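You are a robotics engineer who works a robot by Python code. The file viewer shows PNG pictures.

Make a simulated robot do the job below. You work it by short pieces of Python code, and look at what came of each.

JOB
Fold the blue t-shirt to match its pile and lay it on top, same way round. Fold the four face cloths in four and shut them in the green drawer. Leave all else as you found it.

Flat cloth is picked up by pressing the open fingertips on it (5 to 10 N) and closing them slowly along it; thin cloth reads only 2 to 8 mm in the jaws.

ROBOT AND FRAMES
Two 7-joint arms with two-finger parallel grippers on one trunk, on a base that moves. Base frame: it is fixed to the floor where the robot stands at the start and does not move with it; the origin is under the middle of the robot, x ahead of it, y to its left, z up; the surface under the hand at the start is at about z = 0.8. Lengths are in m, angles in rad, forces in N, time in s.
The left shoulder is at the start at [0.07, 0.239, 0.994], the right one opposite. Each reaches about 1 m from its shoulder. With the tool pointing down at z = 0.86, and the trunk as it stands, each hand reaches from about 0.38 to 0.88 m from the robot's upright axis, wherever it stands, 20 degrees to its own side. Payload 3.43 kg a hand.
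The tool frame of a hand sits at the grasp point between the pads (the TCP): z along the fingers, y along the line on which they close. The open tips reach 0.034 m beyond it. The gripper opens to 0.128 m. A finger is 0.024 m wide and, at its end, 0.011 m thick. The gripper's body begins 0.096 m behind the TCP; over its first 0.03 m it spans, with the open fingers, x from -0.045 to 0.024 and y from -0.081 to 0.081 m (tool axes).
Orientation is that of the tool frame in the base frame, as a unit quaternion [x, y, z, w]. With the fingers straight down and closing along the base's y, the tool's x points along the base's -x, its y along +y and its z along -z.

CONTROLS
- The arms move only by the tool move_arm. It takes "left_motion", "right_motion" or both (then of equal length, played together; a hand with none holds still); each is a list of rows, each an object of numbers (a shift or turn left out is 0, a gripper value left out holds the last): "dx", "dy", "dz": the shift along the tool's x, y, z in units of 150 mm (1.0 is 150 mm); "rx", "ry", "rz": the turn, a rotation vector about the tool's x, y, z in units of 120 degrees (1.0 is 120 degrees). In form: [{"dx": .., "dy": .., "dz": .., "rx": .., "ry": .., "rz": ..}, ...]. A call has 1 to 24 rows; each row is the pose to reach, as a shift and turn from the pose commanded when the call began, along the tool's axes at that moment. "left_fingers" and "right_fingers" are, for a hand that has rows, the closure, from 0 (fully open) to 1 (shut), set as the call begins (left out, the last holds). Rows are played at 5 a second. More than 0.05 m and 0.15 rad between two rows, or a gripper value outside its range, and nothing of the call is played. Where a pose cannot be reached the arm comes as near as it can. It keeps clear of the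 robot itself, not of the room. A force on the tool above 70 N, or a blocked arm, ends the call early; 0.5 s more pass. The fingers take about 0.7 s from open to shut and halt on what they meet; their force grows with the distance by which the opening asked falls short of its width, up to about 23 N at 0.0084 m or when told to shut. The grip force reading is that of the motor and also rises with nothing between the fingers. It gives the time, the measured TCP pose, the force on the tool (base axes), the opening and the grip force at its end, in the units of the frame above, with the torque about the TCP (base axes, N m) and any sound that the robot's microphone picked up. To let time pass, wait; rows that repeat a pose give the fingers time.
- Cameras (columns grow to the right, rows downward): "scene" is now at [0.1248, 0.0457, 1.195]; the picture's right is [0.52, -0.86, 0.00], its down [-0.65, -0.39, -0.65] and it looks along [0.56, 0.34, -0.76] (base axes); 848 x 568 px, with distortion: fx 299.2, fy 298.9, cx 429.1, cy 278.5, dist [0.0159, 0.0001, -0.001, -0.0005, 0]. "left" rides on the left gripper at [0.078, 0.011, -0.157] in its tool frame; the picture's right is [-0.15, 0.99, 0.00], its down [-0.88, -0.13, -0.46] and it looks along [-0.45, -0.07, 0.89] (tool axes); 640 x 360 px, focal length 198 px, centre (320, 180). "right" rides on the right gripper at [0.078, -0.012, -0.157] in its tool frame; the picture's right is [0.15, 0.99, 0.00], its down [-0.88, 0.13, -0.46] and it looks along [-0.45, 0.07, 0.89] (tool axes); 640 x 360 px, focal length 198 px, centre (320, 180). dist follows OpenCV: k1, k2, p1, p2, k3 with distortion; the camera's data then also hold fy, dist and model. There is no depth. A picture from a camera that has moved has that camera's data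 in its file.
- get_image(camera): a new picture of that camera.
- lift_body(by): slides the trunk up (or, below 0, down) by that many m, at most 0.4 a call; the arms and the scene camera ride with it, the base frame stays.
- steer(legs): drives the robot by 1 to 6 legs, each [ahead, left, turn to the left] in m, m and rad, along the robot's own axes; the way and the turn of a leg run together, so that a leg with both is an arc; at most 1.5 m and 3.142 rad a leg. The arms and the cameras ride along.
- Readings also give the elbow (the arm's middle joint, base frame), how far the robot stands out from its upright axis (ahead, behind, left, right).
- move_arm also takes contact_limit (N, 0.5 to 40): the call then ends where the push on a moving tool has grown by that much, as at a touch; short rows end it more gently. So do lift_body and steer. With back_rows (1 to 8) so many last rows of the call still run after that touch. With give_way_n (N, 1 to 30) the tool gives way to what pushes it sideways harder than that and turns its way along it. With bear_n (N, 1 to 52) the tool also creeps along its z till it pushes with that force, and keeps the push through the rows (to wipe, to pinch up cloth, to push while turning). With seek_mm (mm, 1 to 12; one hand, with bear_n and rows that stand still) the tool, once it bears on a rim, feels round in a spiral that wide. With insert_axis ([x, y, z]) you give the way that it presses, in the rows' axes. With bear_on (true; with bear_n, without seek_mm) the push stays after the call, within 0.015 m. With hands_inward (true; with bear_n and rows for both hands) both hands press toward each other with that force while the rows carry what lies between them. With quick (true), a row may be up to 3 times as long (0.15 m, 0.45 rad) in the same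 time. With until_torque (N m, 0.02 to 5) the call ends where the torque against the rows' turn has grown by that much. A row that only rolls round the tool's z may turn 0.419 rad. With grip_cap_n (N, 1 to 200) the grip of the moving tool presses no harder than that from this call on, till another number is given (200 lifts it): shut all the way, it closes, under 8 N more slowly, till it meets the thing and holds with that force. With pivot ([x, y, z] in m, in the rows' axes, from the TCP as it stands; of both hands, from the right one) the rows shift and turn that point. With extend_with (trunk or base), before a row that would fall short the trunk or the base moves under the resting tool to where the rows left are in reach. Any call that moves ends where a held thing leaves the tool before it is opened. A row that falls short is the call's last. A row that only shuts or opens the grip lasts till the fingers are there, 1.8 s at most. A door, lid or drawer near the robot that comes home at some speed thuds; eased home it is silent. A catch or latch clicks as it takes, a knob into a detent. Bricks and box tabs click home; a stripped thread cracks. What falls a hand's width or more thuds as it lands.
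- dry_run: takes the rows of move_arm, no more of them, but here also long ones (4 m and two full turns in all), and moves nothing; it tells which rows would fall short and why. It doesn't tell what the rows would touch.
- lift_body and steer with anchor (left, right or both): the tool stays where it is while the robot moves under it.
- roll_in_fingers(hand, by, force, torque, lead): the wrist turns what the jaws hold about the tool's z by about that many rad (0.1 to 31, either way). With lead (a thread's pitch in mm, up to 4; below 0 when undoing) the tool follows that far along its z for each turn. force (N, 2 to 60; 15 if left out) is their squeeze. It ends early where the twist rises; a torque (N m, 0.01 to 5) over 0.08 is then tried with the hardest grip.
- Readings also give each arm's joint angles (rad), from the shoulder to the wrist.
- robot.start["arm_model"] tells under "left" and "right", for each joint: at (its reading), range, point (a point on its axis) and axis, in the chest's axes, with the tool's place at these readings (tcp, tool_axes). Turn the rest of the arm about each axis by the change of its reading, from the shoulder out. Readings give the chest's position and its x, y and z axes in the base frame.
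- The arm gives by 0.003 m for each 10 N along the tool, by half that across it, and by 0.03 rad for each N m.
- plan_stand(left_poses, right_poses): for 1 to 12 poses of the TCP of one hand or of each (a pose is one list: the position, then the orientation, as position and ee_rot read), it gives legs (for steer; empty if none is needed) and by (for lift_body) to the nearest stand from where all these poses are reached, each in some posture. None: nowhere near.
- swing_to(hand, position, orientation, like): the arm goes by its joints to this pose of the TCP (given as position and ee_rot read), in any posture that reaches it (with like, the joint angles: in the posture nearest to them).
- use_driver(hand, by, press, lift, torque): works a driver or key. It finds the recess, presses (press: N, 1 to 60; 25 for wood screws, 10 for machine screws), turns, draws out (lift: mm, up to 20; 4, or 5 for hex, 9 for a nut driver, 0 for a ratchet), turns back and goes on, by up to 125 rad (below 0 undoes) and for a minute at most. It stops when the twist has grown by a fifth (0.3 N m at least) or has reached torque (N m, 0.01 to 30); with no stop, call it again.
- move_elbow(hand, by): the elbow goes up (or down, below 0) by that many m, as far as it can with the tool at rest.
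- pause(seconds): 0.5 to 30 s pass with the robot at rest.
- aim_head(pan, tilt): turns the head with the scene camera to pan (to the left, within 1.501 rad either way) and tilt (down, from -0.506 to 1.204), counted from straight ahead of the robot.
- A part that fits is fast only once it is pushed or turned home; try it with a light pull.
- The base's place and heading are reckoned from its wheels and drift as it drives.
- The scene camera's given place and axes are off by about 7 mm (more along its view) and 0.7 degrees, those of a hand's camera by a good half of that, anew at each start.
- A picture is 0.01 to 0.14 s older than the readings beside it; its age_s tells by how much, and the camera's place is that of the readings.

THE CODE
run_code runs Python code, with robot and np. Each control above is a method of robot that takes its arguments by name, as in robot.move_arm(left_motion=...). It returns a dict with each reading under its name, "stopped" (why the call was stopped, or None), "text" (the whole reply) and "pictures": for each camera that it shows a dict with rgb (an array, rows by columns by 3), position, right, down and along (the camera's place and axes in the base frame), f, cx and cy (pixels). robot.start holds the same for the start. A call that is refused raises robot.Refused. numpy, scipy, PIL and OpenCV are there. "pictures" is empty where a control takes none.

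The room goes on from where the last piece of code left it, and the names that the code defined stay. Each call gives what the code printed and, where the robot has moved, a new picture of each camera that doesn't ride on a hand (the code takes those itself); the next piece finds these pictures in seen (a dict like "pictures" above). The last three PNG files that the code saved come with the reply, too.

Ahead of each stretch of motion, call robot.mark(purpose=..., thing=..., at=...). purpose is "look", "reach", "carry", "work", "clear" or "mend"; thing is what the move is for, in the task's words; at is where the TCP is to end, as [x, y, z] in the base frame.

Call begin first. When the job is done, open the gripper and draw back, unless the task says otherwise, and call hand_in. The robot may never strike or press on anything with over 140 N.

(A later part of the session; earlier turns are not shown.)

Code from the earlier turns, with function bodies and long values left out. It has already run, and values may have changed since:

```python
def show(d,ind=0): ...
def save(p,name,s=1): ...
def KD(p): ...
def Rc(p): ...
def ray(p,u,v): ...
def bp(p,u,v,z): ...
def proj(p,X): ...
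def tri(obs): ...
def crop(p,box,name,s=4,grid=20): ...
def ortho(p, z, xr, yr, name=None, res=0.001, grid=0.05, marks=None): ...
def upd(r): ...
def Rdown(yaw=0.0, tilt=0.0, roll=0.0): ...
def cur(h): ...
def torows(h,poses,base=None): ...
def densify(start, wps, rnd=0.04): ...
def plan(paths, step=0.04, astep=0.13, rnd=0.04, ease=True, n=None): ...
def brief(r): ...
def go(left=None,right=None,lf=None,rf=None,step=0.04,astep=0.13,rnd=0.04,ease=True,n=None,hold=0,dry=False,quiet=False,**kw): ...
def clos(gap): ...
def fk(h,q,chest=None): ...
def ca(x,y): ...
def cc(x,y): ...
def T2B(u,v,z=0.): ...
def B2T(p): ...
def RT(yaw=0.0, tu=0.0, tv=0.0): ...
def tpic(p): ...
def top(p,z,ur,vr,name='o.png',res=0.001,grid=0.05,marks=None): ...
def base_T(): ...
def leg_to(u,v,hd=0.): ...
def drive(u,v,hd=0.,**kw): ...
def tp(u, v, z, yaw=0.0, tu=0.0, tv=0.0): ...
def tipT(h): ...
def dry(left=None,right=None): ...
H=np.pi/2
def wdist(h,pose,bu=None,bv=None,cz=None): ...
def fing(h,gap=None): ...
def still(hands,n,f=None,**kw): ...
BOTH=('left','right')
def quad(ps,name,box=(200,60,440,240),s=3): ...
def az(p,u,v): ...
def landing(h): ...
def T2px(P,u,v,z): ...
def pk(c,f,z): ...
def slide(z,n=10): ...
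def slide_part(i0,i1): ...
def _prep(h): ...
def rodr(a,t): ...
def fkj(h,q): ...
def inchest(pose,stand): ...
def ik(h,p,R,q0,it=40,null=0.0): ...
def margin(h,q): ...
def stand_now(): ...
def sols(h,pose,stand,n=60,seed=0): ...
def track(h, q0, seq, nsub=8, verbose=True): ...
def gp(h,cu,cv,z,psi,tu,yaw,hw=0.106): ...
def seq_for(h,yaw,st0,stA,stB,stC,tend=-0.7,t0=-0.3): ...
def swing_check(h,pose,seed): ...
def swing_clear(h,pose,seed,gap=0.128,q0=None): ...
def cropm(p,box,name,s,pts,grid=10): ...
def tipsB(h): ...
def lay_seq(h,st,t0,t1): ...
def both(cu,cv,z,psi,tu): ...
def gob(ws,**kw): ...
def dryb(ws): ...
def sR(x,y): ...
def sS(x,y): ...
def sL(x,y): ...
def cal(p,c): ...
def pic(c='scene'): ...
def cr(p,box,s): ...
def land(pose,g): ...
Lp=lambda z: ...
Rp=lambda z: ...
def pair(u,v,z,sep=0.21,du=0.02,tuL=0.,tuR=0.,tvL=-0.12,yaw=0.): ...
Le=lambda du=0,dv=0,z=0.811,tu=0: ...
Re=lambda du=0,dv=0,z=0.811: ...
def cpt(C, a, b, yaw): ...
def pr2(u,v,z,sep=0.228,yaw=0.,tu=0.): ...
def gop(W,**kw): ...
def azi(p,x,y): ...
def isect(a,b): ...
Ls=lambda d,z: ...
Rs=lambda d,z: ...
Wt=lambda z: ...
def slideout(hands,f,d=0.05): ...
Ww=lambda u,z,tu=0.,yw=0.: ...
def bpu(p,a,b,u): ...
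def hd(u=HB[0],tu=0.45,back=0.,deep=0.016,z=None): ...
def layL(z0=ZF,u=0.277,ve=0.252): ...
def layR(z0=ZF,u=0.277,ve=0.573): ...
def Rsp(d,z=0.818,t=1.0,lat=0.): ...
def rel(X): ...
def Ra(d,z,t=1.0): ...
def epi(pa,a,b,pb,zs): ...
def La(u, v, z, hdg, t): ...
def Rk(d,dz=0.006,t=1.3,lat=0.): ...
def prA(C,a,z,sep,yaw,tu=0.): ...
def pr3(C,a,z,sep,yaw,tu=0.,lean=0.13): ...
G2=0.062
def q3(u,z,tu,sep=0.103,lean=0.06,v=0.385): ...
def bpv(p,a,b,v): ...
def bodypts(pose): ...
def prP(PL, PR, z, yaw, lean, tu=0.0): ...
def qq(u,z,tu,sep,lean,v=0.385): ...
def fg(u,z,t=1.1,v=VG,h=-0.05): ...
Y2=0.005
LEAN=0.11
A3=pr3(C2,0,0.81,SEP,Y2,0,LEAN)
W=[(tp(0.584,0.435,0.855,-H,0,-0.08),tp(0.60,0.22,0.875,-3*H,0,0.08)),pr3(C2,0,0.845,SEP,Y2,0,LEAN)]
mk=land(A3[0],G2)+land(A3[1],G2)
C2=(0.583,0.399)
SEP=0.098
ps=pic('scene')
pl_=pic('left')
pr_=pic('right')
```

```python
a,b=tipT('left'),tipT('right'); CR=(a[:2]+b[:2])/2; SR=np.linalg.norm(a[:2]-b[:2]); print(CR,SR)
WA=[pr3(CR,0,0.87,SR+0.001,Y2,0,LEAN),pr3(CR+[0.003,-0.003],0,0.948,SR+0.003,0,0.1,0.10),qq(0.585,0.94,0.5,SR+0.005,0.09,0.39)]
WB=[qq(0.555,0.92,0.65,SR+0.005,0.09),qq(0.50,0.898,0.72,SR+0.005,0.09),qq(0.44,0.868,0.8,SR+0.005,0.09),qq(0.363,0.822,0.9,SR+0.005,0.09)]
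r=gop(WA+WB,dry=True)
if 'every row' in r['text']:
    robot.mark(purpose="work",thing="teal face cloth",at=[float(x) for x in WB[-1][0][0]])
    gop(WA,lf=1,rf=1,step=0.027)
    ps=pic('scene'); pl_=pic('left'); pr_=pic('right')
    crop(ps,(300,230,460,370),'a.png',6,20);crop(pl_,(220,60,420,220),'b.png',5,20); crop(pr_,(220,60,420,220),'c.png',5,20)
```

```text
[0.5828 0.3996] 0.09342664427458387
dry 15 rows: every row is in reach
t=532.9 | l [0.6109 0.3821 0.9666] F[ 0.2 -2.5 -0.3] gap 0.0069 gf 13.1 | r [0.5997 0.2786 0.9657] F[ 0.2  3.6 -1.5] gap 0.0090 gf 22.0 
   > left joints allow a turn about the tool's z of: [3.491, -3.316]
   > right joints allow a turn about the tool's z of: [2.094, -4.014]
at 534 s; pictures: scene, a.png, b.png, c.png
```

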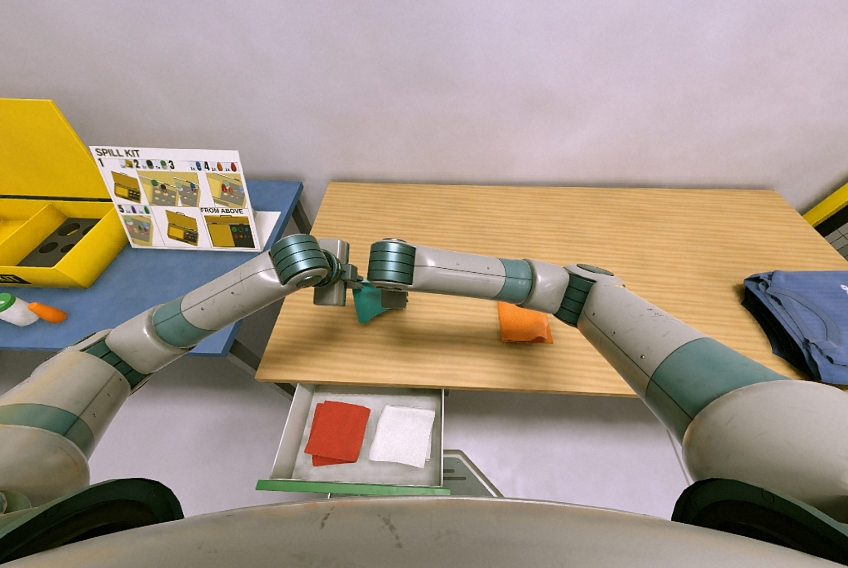

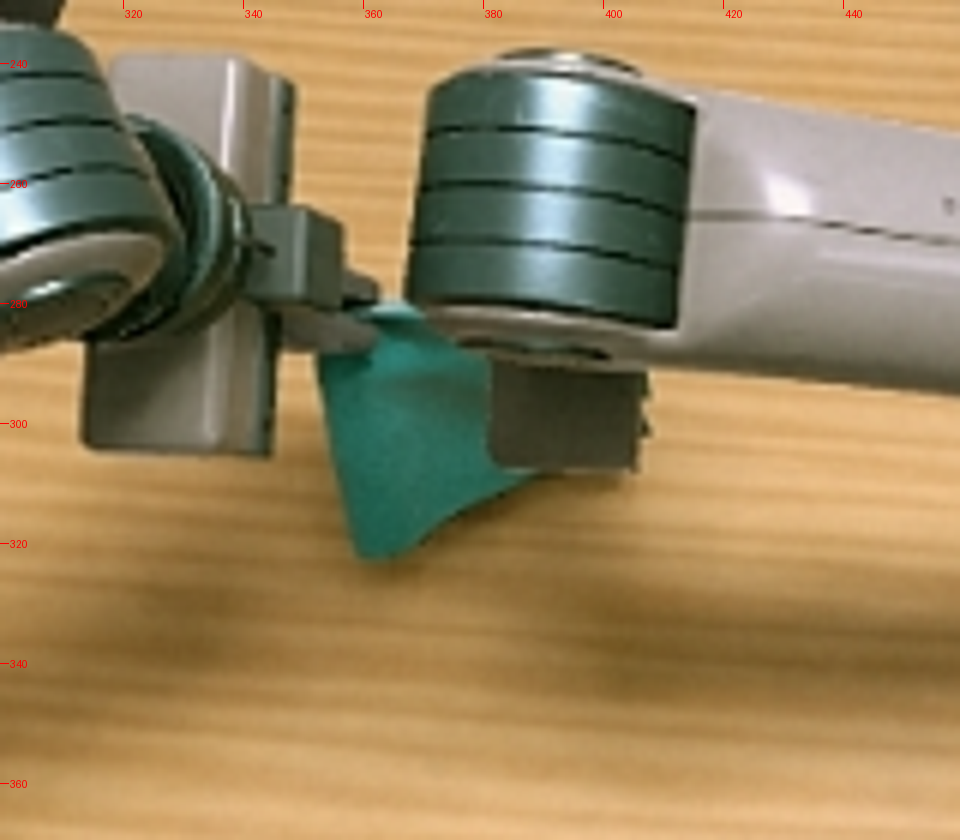

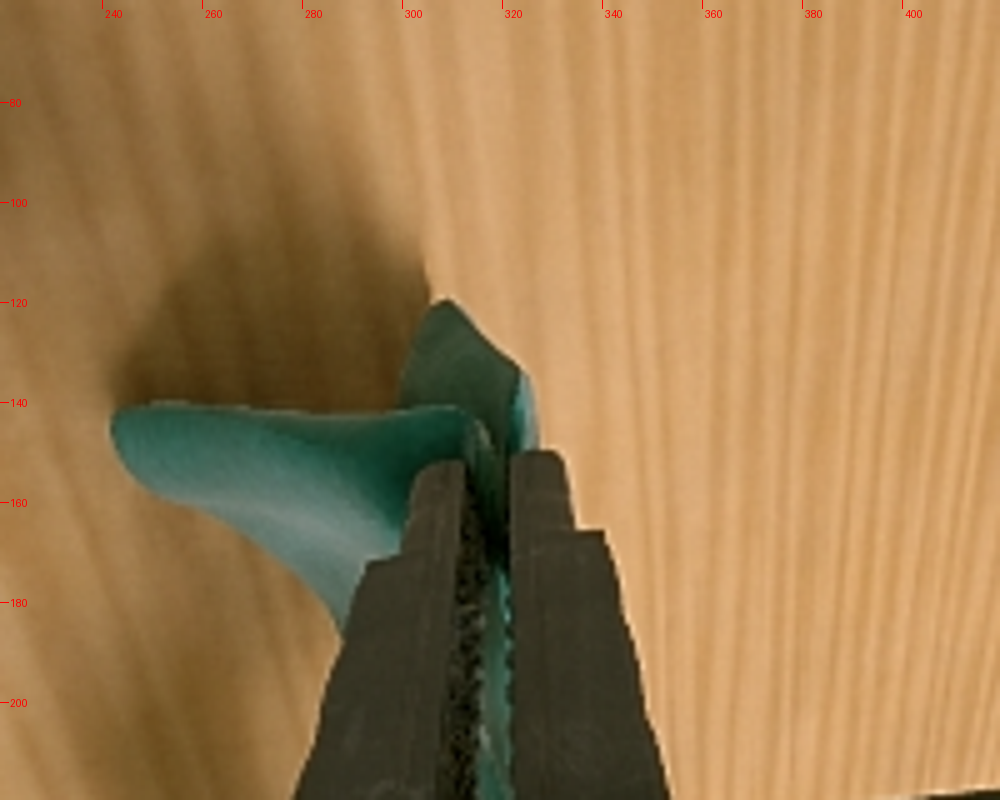

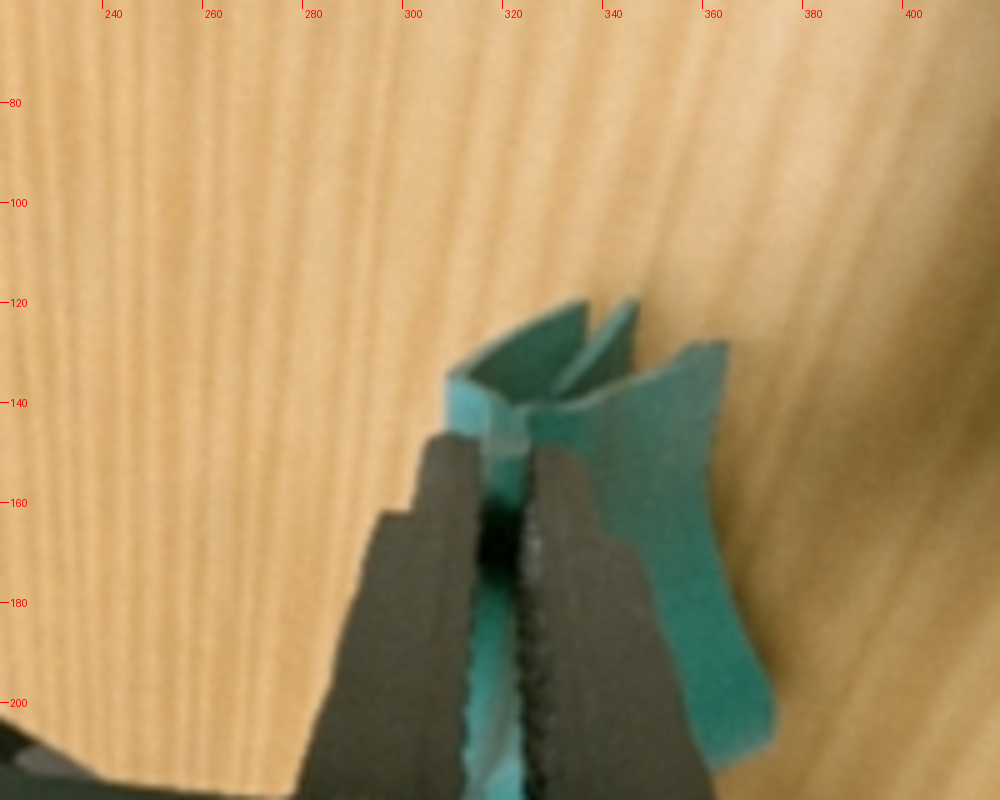

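```python
X,e=tri([(ps,362,322),(pl_,241,146),(pr_,374,205)]); print(np.round(B2T(X),4),e)
X,e=tri([(pl_,308,119.5),(ps,364,287)]); print(np.round(B2T(X),4),e)
for z in(0.82,0.835,0.85): print(np.round(B2T(bp(pr_,365,128,z)),3),np.round(B2T(bp(pr_,336,119,z)),3),np.round(B2T(bp(pl_,308,119.5,z)),3))
print(tipT('left'),tipT('right'))
```

```text
[0.5266 0.4423 0.8289] [0.0039, 0.0031, 0.0018]
[0.6292 0.4523 0.8399] [0.0066, 0.0066]
[0.575 0.329 0.82 ] [0.622 0.328 0.82 ] [0.631 0.45  0.82 ]
[0.572 0.325 0.835] [0.616 0.324 0.835] [0.625 0.454 0.835]
[0.568 0.32  0.85 ] [0.61 0.32 0.85] [0.618 0.458 0.85 ]
[0.5856 0.438  0.9367] [0.585  0.3399 0.9359]
at 534 s; pictures: none, as the robot has not moved
```

```python
S5=SR+0.005
W1=[qq(0.65,0.932,1.05,S5,0.09,0.388)]
WB=[qq(0.61,0.912,1.08,S5,0.09),qq(0.53,0.893,1.05,S5,0.09),qq(0.445,0.862,0.98,S5,0.09),qq(0.363,0.822,0.9,S5,0.09)]
r=gop(W1+WB,dry=True)
if 'every row' in r['text']:
    gop(W1,step=0.03)
    ps=pic('scene'); pl_=pic('left'); pr_=pic('right')
    crop(ps,(300,220,460,360),'a.png',6,20);crop(pl_,(200,60,400,220),'b.png',5,20); crop(pr_,(240,60,440,220),'c.png',5,20)
```

```text
dry 13 rows: every row is in reach
t=536.2 | l [0.6614 0.3772 0.9479] F[-0.2 -3.5 -2.1] gap 0.0051 gf 23.0 | r [0.6511 0.2723 0.9488] F[-0.5  2.2 -3. ] gap 0.0087 gf 21.6 
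   > left joints allow a turn about the tool's z of: [3.84, -2.967]
   > right joints allow a turn about the tool's z of: [2.793, -4.014]
at 537 s; pictures: scene, a.png, b.png, c.png
```

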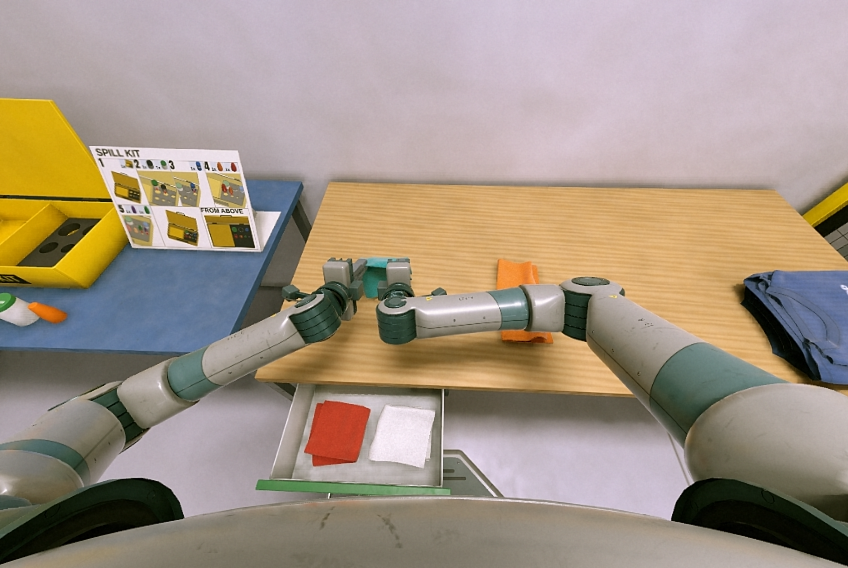

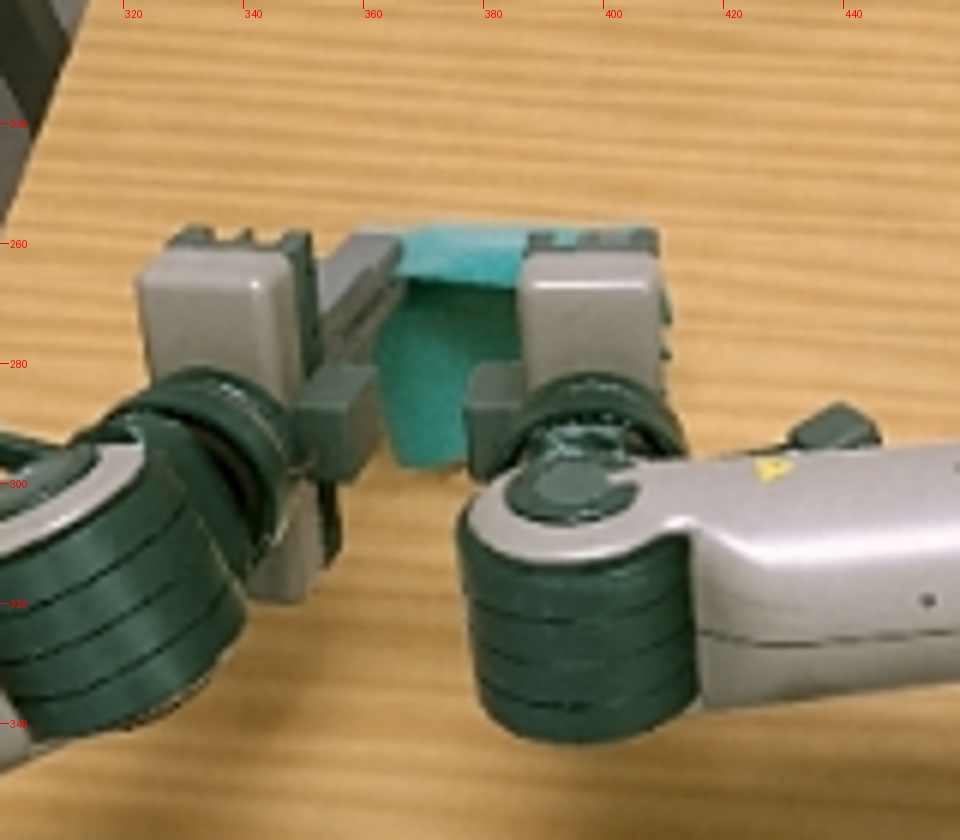

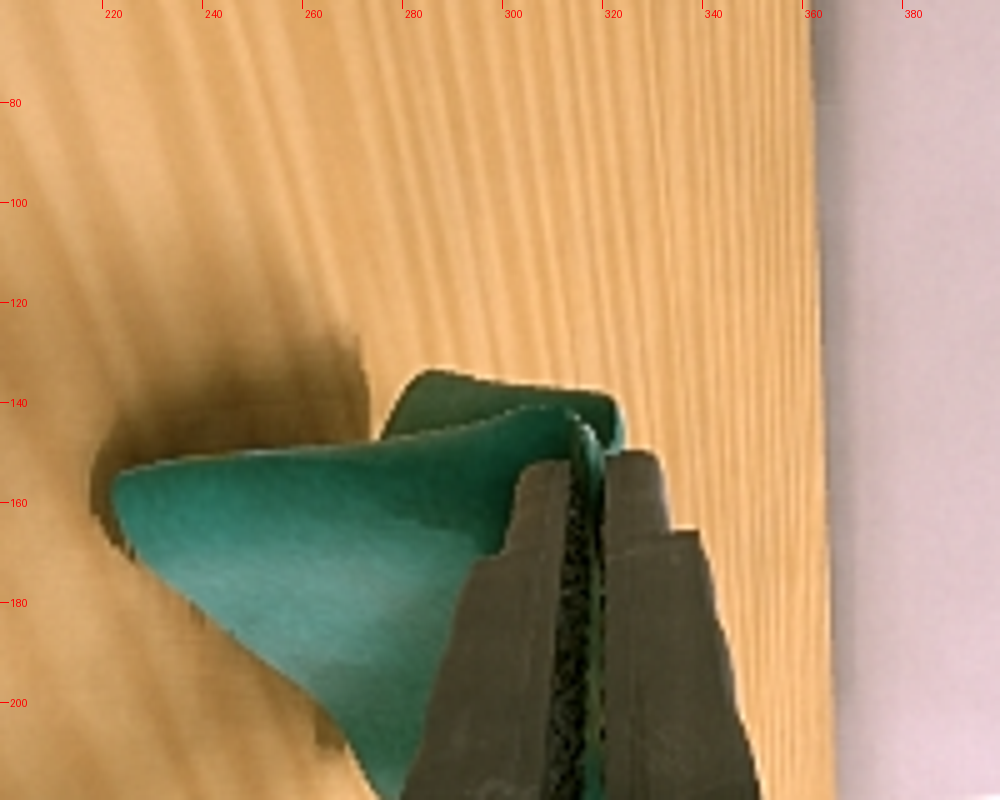

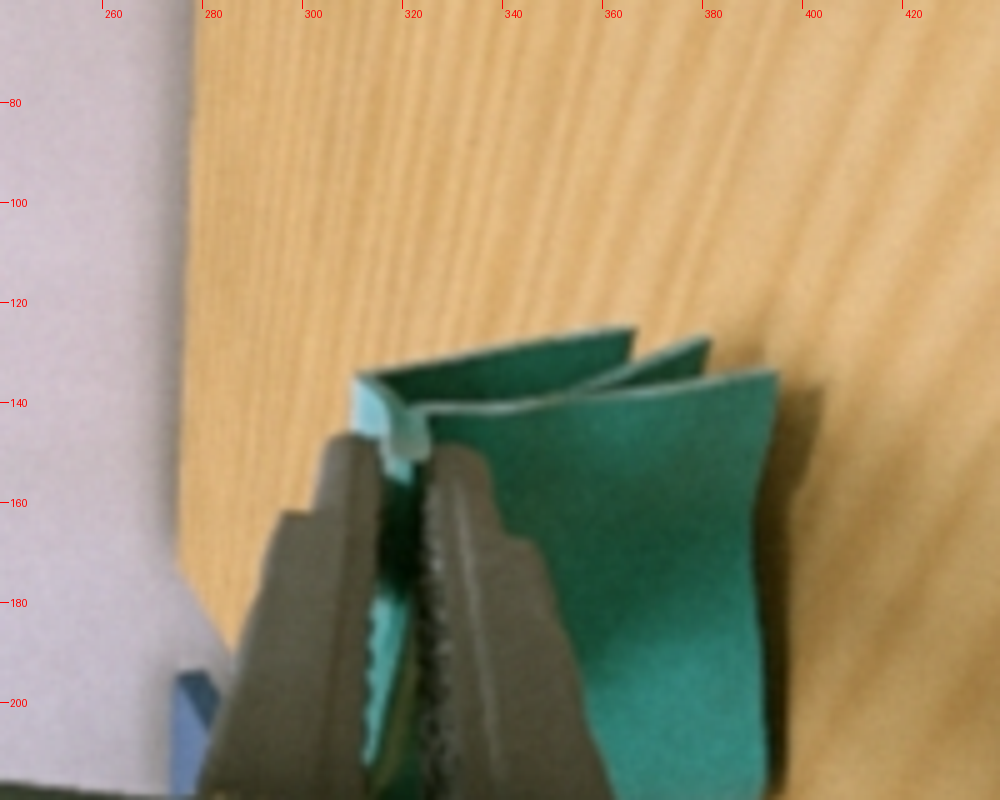

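```python
X,e=tri([(ps,367,297),(pl_,222,157)]); print(np.round(B2T(X),4),e)
for z in(0.81,0.82,0.835): print(np.round(B2T(bp(pl_,222,157,z)),3),np.round(B2T(bp(pr_,395,134,z)),3))
print(tipT('left'),tipT('right'))
```

```text
[0.6226 0.4454 0.8092] [0.0003, 0.0003]
[0.622 0.446 0.81 ] [0.664 0.323 0.81 ]
[0.617 0.45  0.82 ] [0.656 0.32  0.82 ]
[0.608 0.455 0.835] [0.645 0.315 0.835]
[0.6498 0.4384 0.9311] [0.65   0.3391 0.9319]
at 537 s; pictures: none, as the robot has not moved
```

```python
WB=[qq(0.60,0.916,1.08,S5,0.09),qq(0.525,0.896,1.05,S5,0.09),qq(0.445,0.864,0.98,S5,0.09),qq(0.363,0.822,0.9,S5,0.09)]
gop(WB,step=0.025)
ps=pic('scene'); pl_=pic('left'); pr_=pic('right')
top(ps,0.81,(0.28,0.60),(0.22,0.54),'a.png',0.0004);crop(pl_,(260,90,400,230),'b.png',7,10); crop(pr_,(240,80,380,220),'c.png',7,10)
```

```text
t=540.3 | l [0.3783 0.4021 0.8441] F[ 1.4 -2.2 -0.1] gap 0.0054 gf 23.0 | r [0.369  0.2977 0.8411] F[-0.3  1.6 -1.9] gap 0.0087 gf 22.0 
   > left joints allow a turn about the tool's z of: [3.665, -2.967]
   > right joints allow a turn about the tool's z of: [2.967, -3.316]
at 540 s; pictures: scene, a.png, b.png, c.png
```

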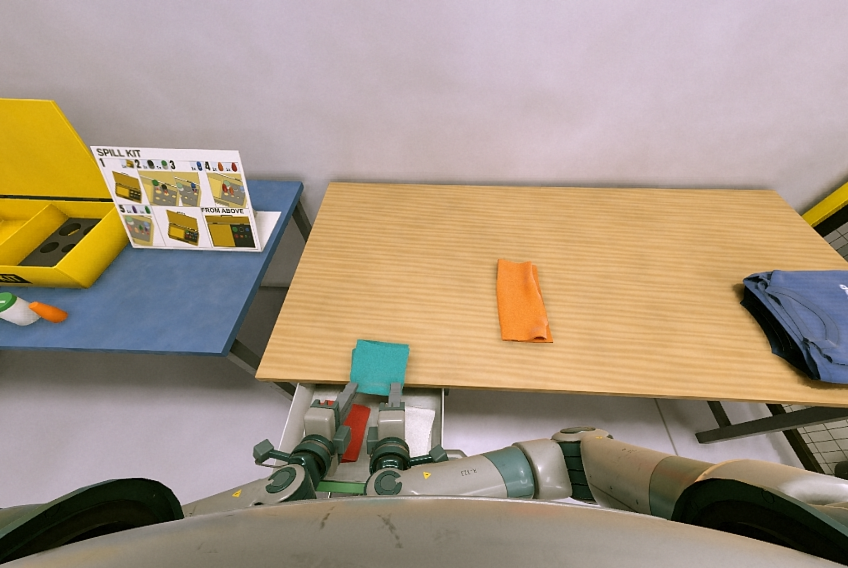

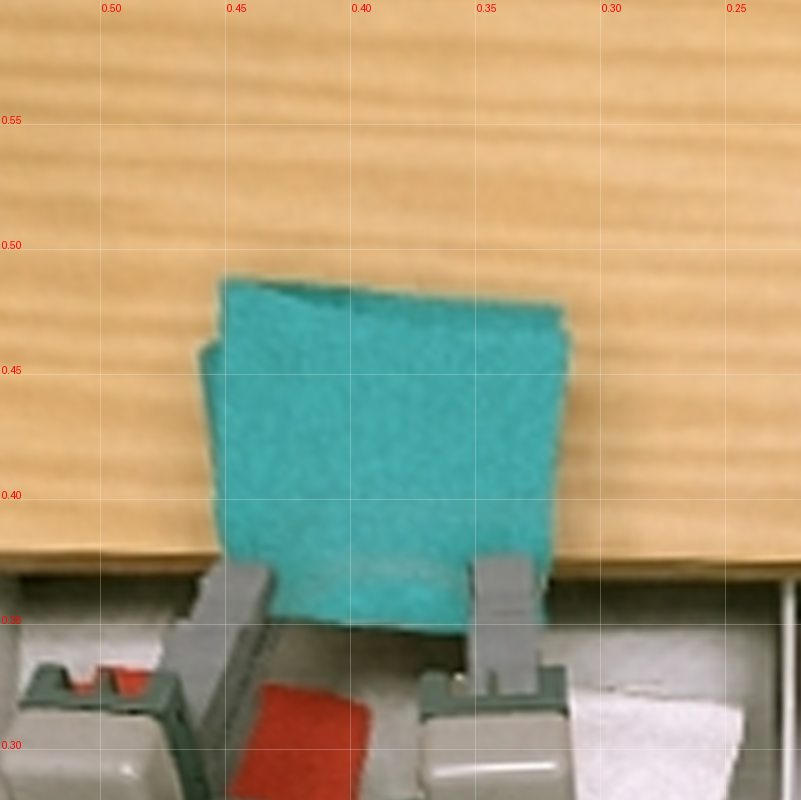

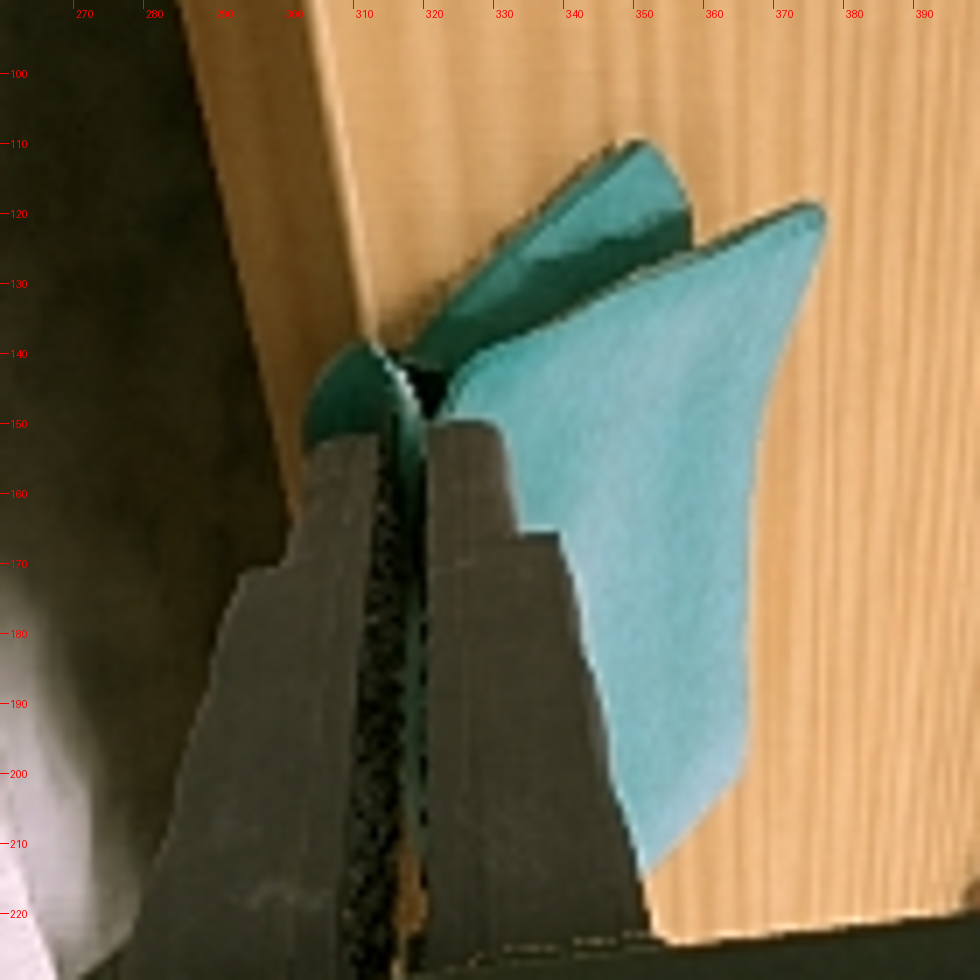

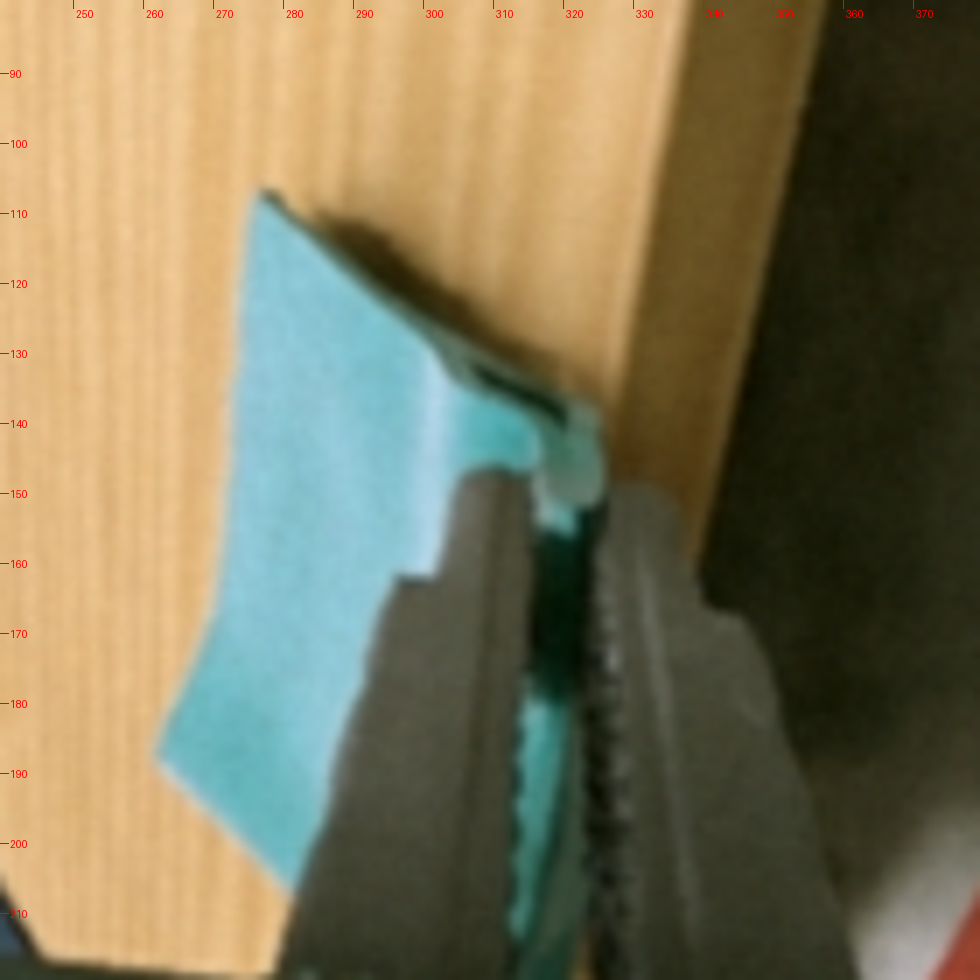

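```python
robot.mark(purpose="clear",thing="teal face cloth",at=[float(x) for x in q3(0.33,0.847,0.9)[0][0]])
slideout(BOTH,clos(0.034),0.04)
ps=pic('scene'); pl_=pic('left'); pr_=pic('right')
top(ps,0.812,(0.28,0.60),(0.22,0.54),'a.png',0.0004);crop(pl_,(260,90,400,230),'b.png',7,10); crop(pr_,(240,80,380,220),'c.png',7,10)
```

```text
t=542.0 | l [0.3477 0.4086 0.8687] F[ 1.6 -1.1 -2.1] gap 0.0342 gf 0.1 | r [0.3374 0.2976 0.8656] F[-0.4  0.7 -2.2] gap 0.0336 gf 0.2 
   > left joints allow a turn about the tool's z of: [3.491, -4.887]
   > right joints allow a turn about the tool's z of: [2.269, -2.967]
at 542 s; pictures: scene, a.png, b.png, c.png
```

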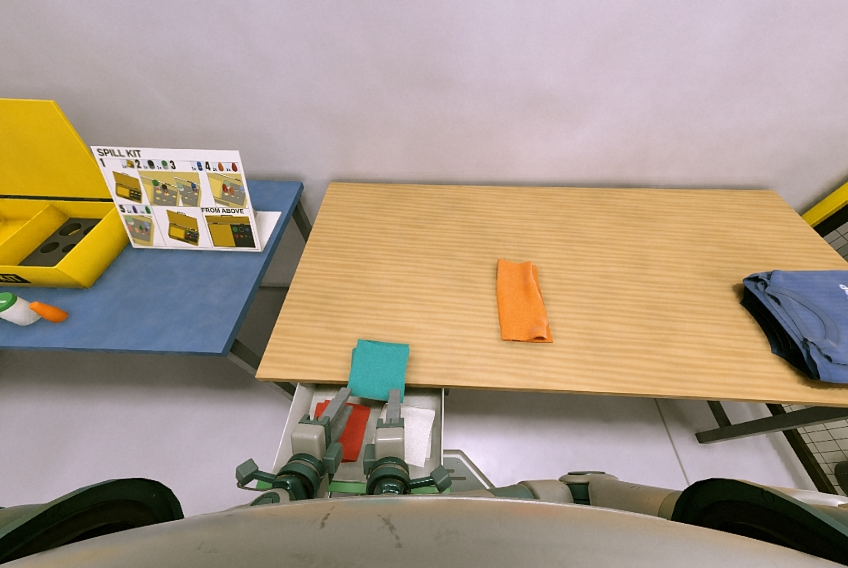

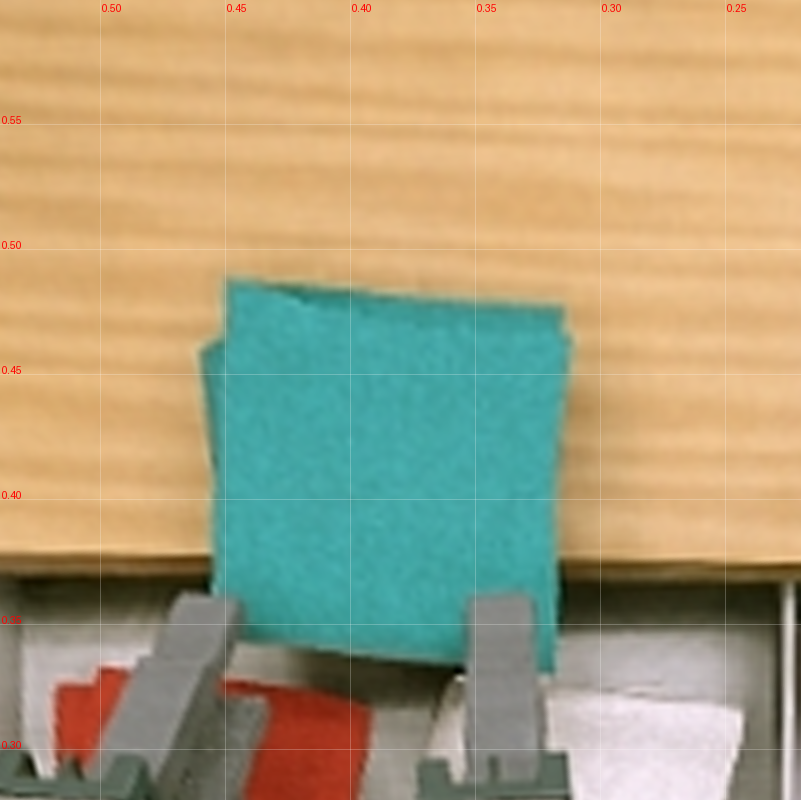

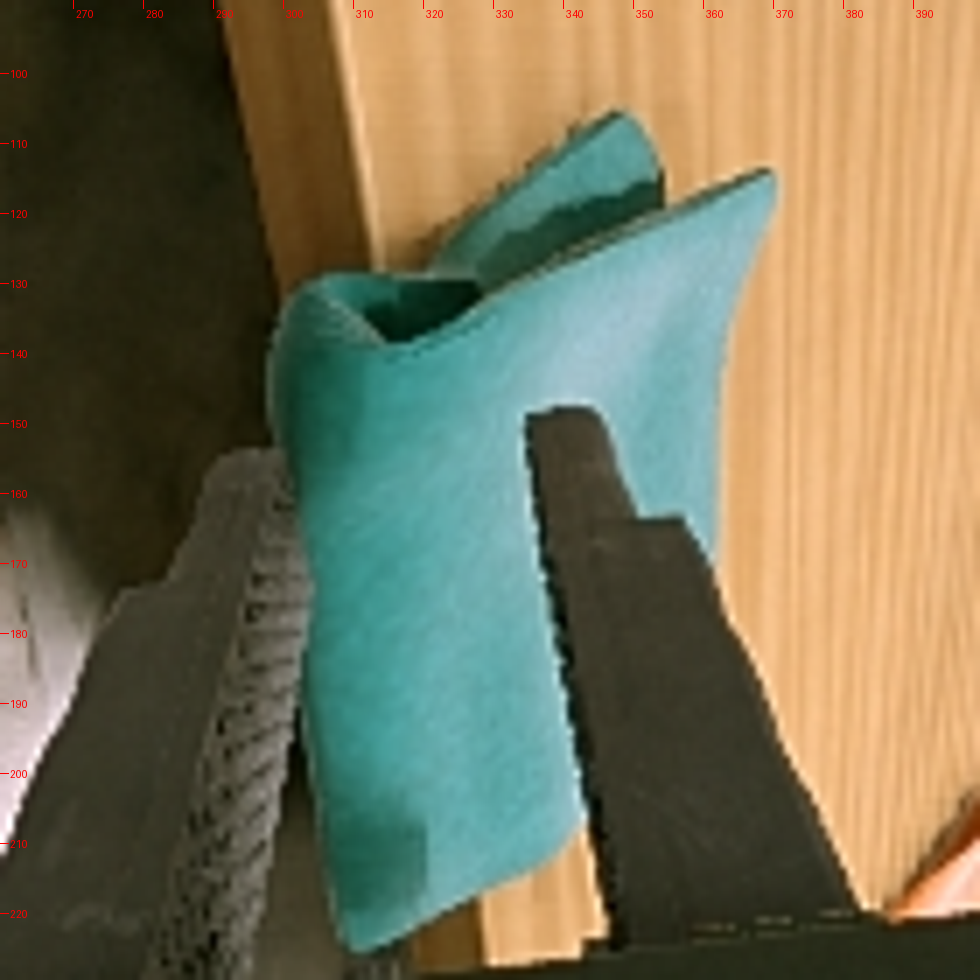

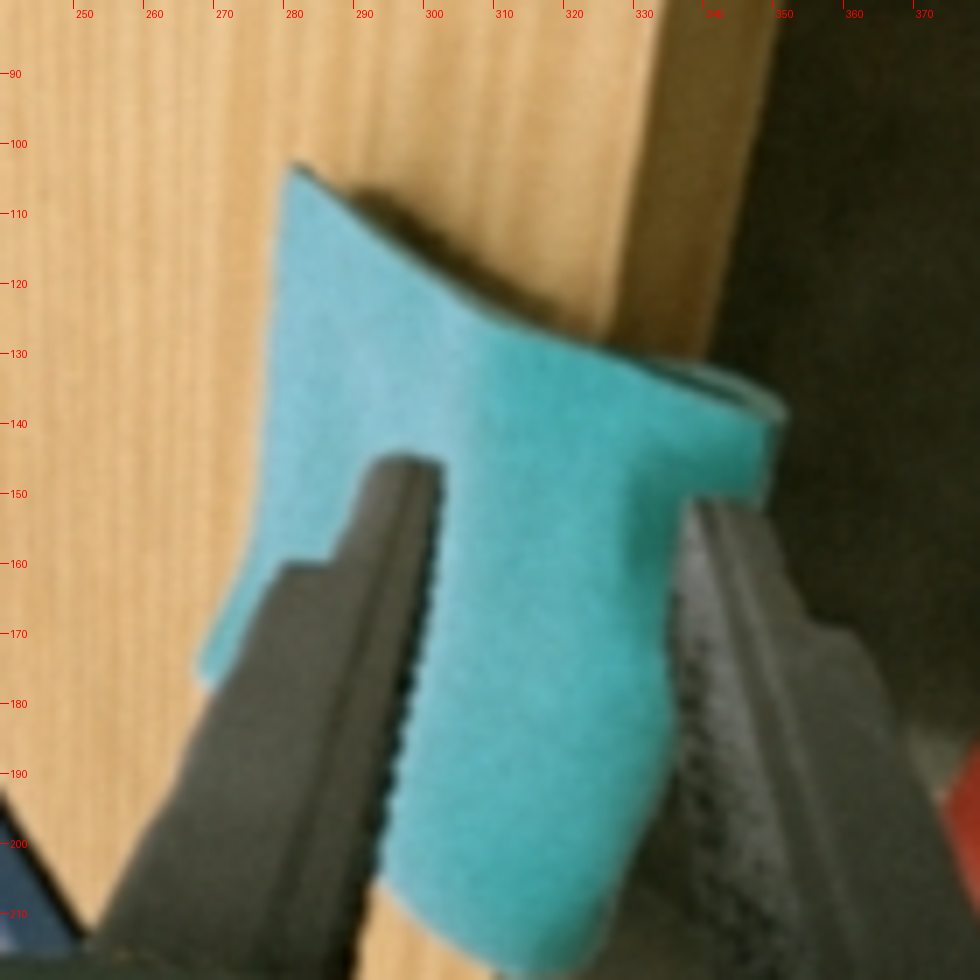

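```python
VG=0.387
def fg(u,z,t=1.1,v=None,h=-0.05):
    v=VG if v is None else v
    return tp(u,v+(u-0.366)*np.tan(h),z,-H+h,t*np.cos(h),t*np.sin(h))
WL=[tp(0.325,0.43,0.845,-H,0.93,-0.07),fg(0.314,0.823,1.08),fg(0.318,0.812)]
WR=[tp(0.42,0.28,0.915,-3*H,0.72,0.15),tp(0.58,0.05,0.92,-3*H,0.2,0.12),tp(0.632,-0.04,0.875,-3*H,0,0.11)]
r=go(left=WL,right=WR,dry=True)
if 'every row' in r['text']:
    robot.mark(purpose="reach",thing="teal face cloth",at=[float(x) for x in fg(0.368,0.81)[0]])
    go(left=WL,right=WR,lf=clos(0.06))
    ps=pic('scene'); pl_=pic('left'); pr_=pic('right')
    crop(ps,(325,330,435,435),'a.png',8,10);crop(pl_,(240,70,400,220),'b.png',6,10); top(pr_,0.806,(0.46,0.80),(-0.14,0.14),'c.png',0.0004)
```

```text
dry 15 rows: every row is in reach
t=546.9 | l [0.3258 0.3598 0.8266] F[-0.4 -2.2 -1.9] gap 0.0603 gf 0.0 | r [ 0.6235 -0.1075  0.909 ] F[-0.9  0.1 -0.3] gap 0.0336 gf 0.1 
   > left joints allow a turn about the tool's z of: [3.142, -5.236]
   > right joints allow a turn about the tool's z of: [4.189, -2.094]
at 547 s; pictures: scene, a.png, b.png, c.png
```

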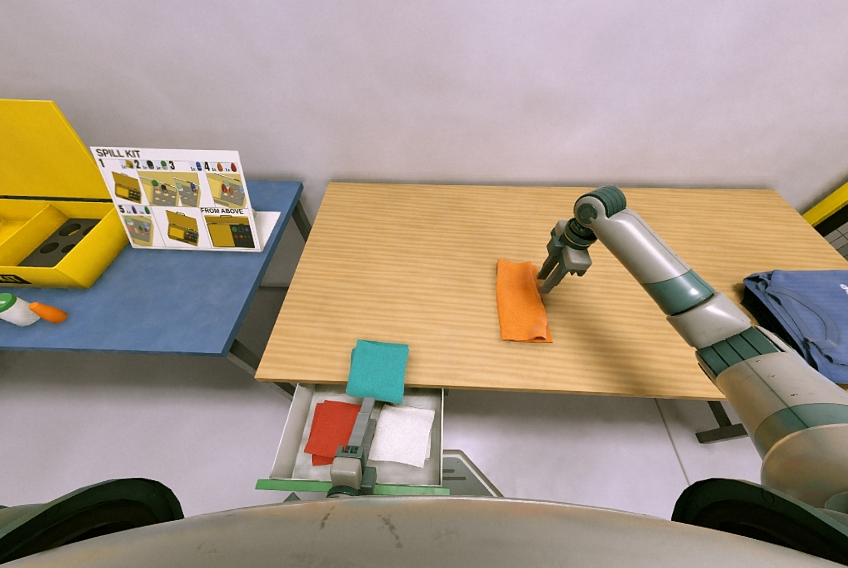

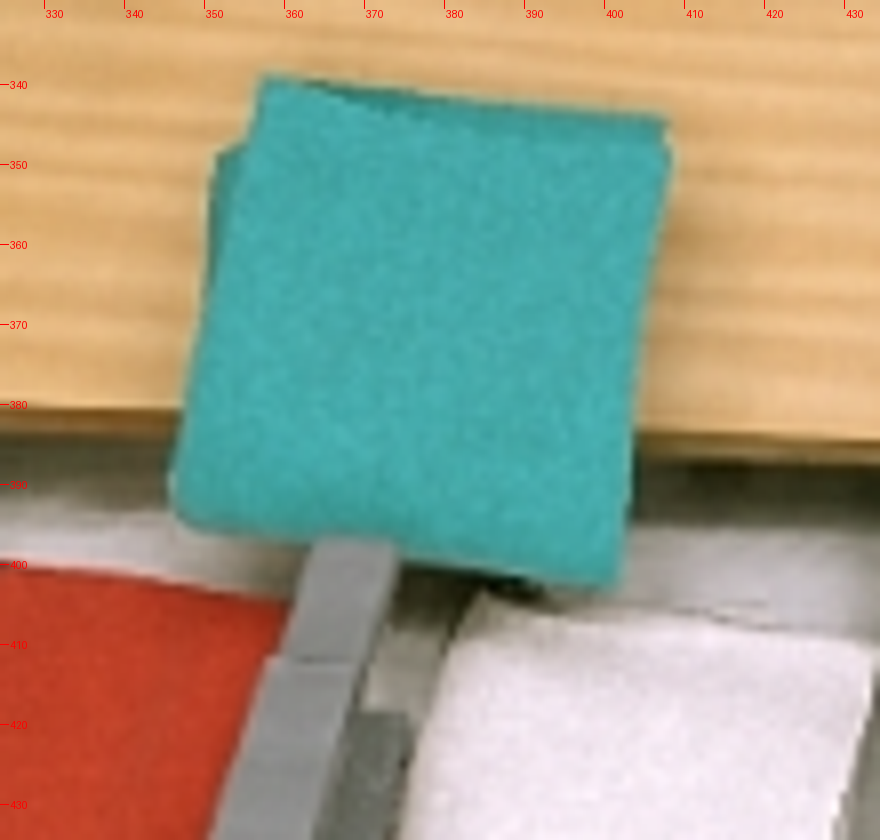

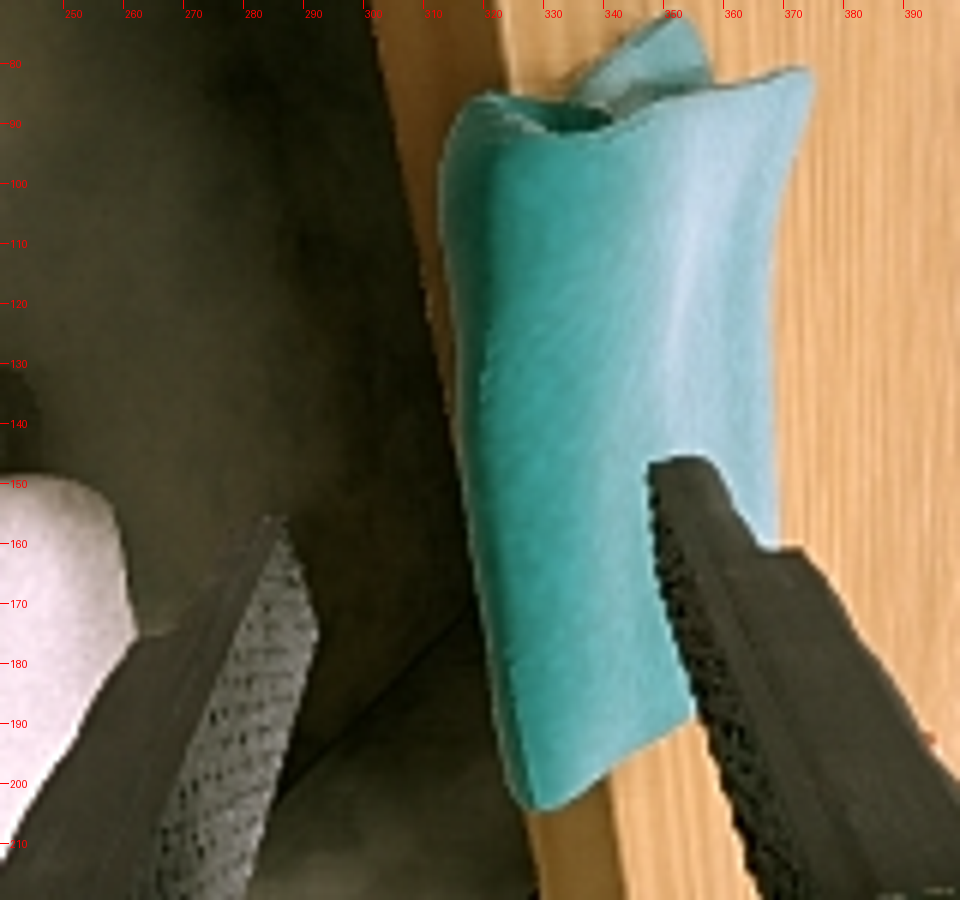

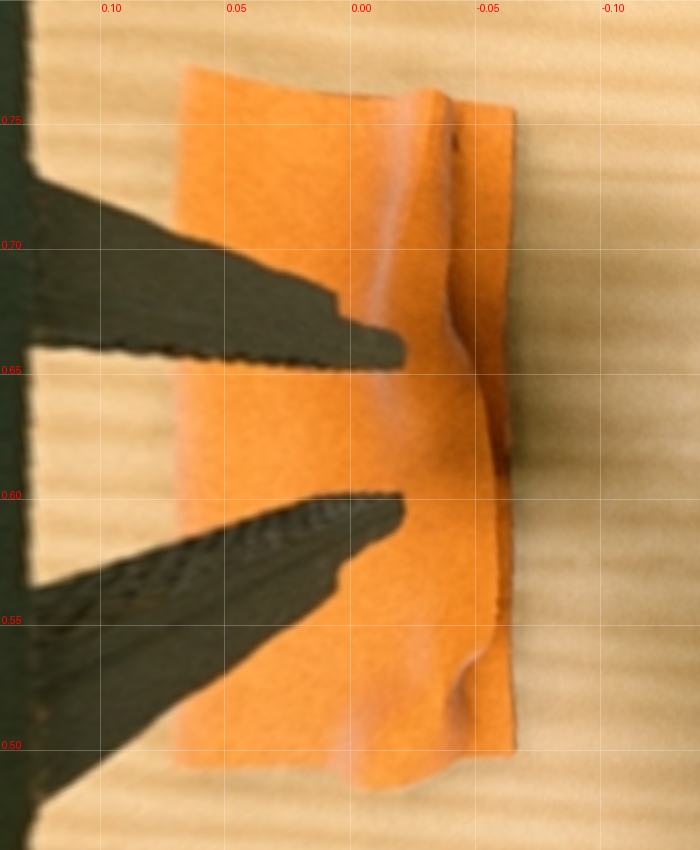

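```python
go(left=[fg(0.369,0.811)],step=0.02)
still(['left'],5,f=1.0,grip_cap_n=200)
ps=pic('scene'); pl_=pic('left')
crop(ps,(325,330,435,435),'b.png',8,10);crop(pl_,(240,60,400,220),'c.png',5,10)
UD=0.293
WC=[tp(0.358,0.365,0.845,-H+0.1,0.85,-0.1),tp(0.325,0.27,0.88,-0.8,0.42,-0.35),tp(UD,0.19,0.885,-0.15,0.05,-0.62),tp(UD,0.152,0.862,0,0,-0.72),tp(UD,0.152,0.795,0,0,-0.82)]
WD=[tp(UD,0.25,0.785,0,0,-0.9),tp(UD,0.292,0.762,0,0,-0.92),tp(UD,0.326,0.72,0,0,-0.9),tp(UD,0.364,0.69,0,0,-0.85)]
r=go(left=WC+WD,dry=True)
for w in WD[-2:]:
    P=bodypts(w); print(np.round(P[:8].min(0),3),np.round(P[:8].max(0),3),'cam',np.round(P[8:].min(0),3)); print(np.round(P[[1,5]],3))
```

```text
t=548.3 | l [0.3758 0.3533 0.8271] F[ 0.6 -2.  -2.2] gap 0.0603 gf 0.1 | r [ 0.6235 -0.1073  0.9091] F[-0.8  0.1 -0.4] gap 0.0336 gf 0.0 
   > left joints allow a turn about the tool's z of: [3.491, -4.887]
t=549.9 | l [0.3754 0.3528 0.8273] F[ 0.2 -1.6 -1.7] gap 0.0129 gf 23.2 | r [ 0.6235 -0.1074  0.909 ] F[-0.6  0.3 -0.3] gap 0.0336 gf 0.1 
   > left joints allow a turn about the tool's z of: [3.491, -4.887]
dry 27 rows: left hand would fall short: row 8, 9, 10, 11 (row 8: joint 4 at its end (1 is at the shoulder); short by 0.007 m and 0.07 rad; another posture of the arm reaches the last pose; with extend_with the robot looks for a place from which the rows are in reach)
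[0.263 0.377 0.737] [0.338 0.528 0.904] cam [0.193 0.458 0.805]
[[0.338 0.478 0.737]
 [0.338 0.528 0.777]]
[0.263 0.408 0.715] [0.338 0.563 0.879] cam [0.193 0.49  0.783]
[[0.338 0.515 0.715]
 [0.338 0.563 0.757]]
at 550 s; pictures: scene, b.png, c.png
```

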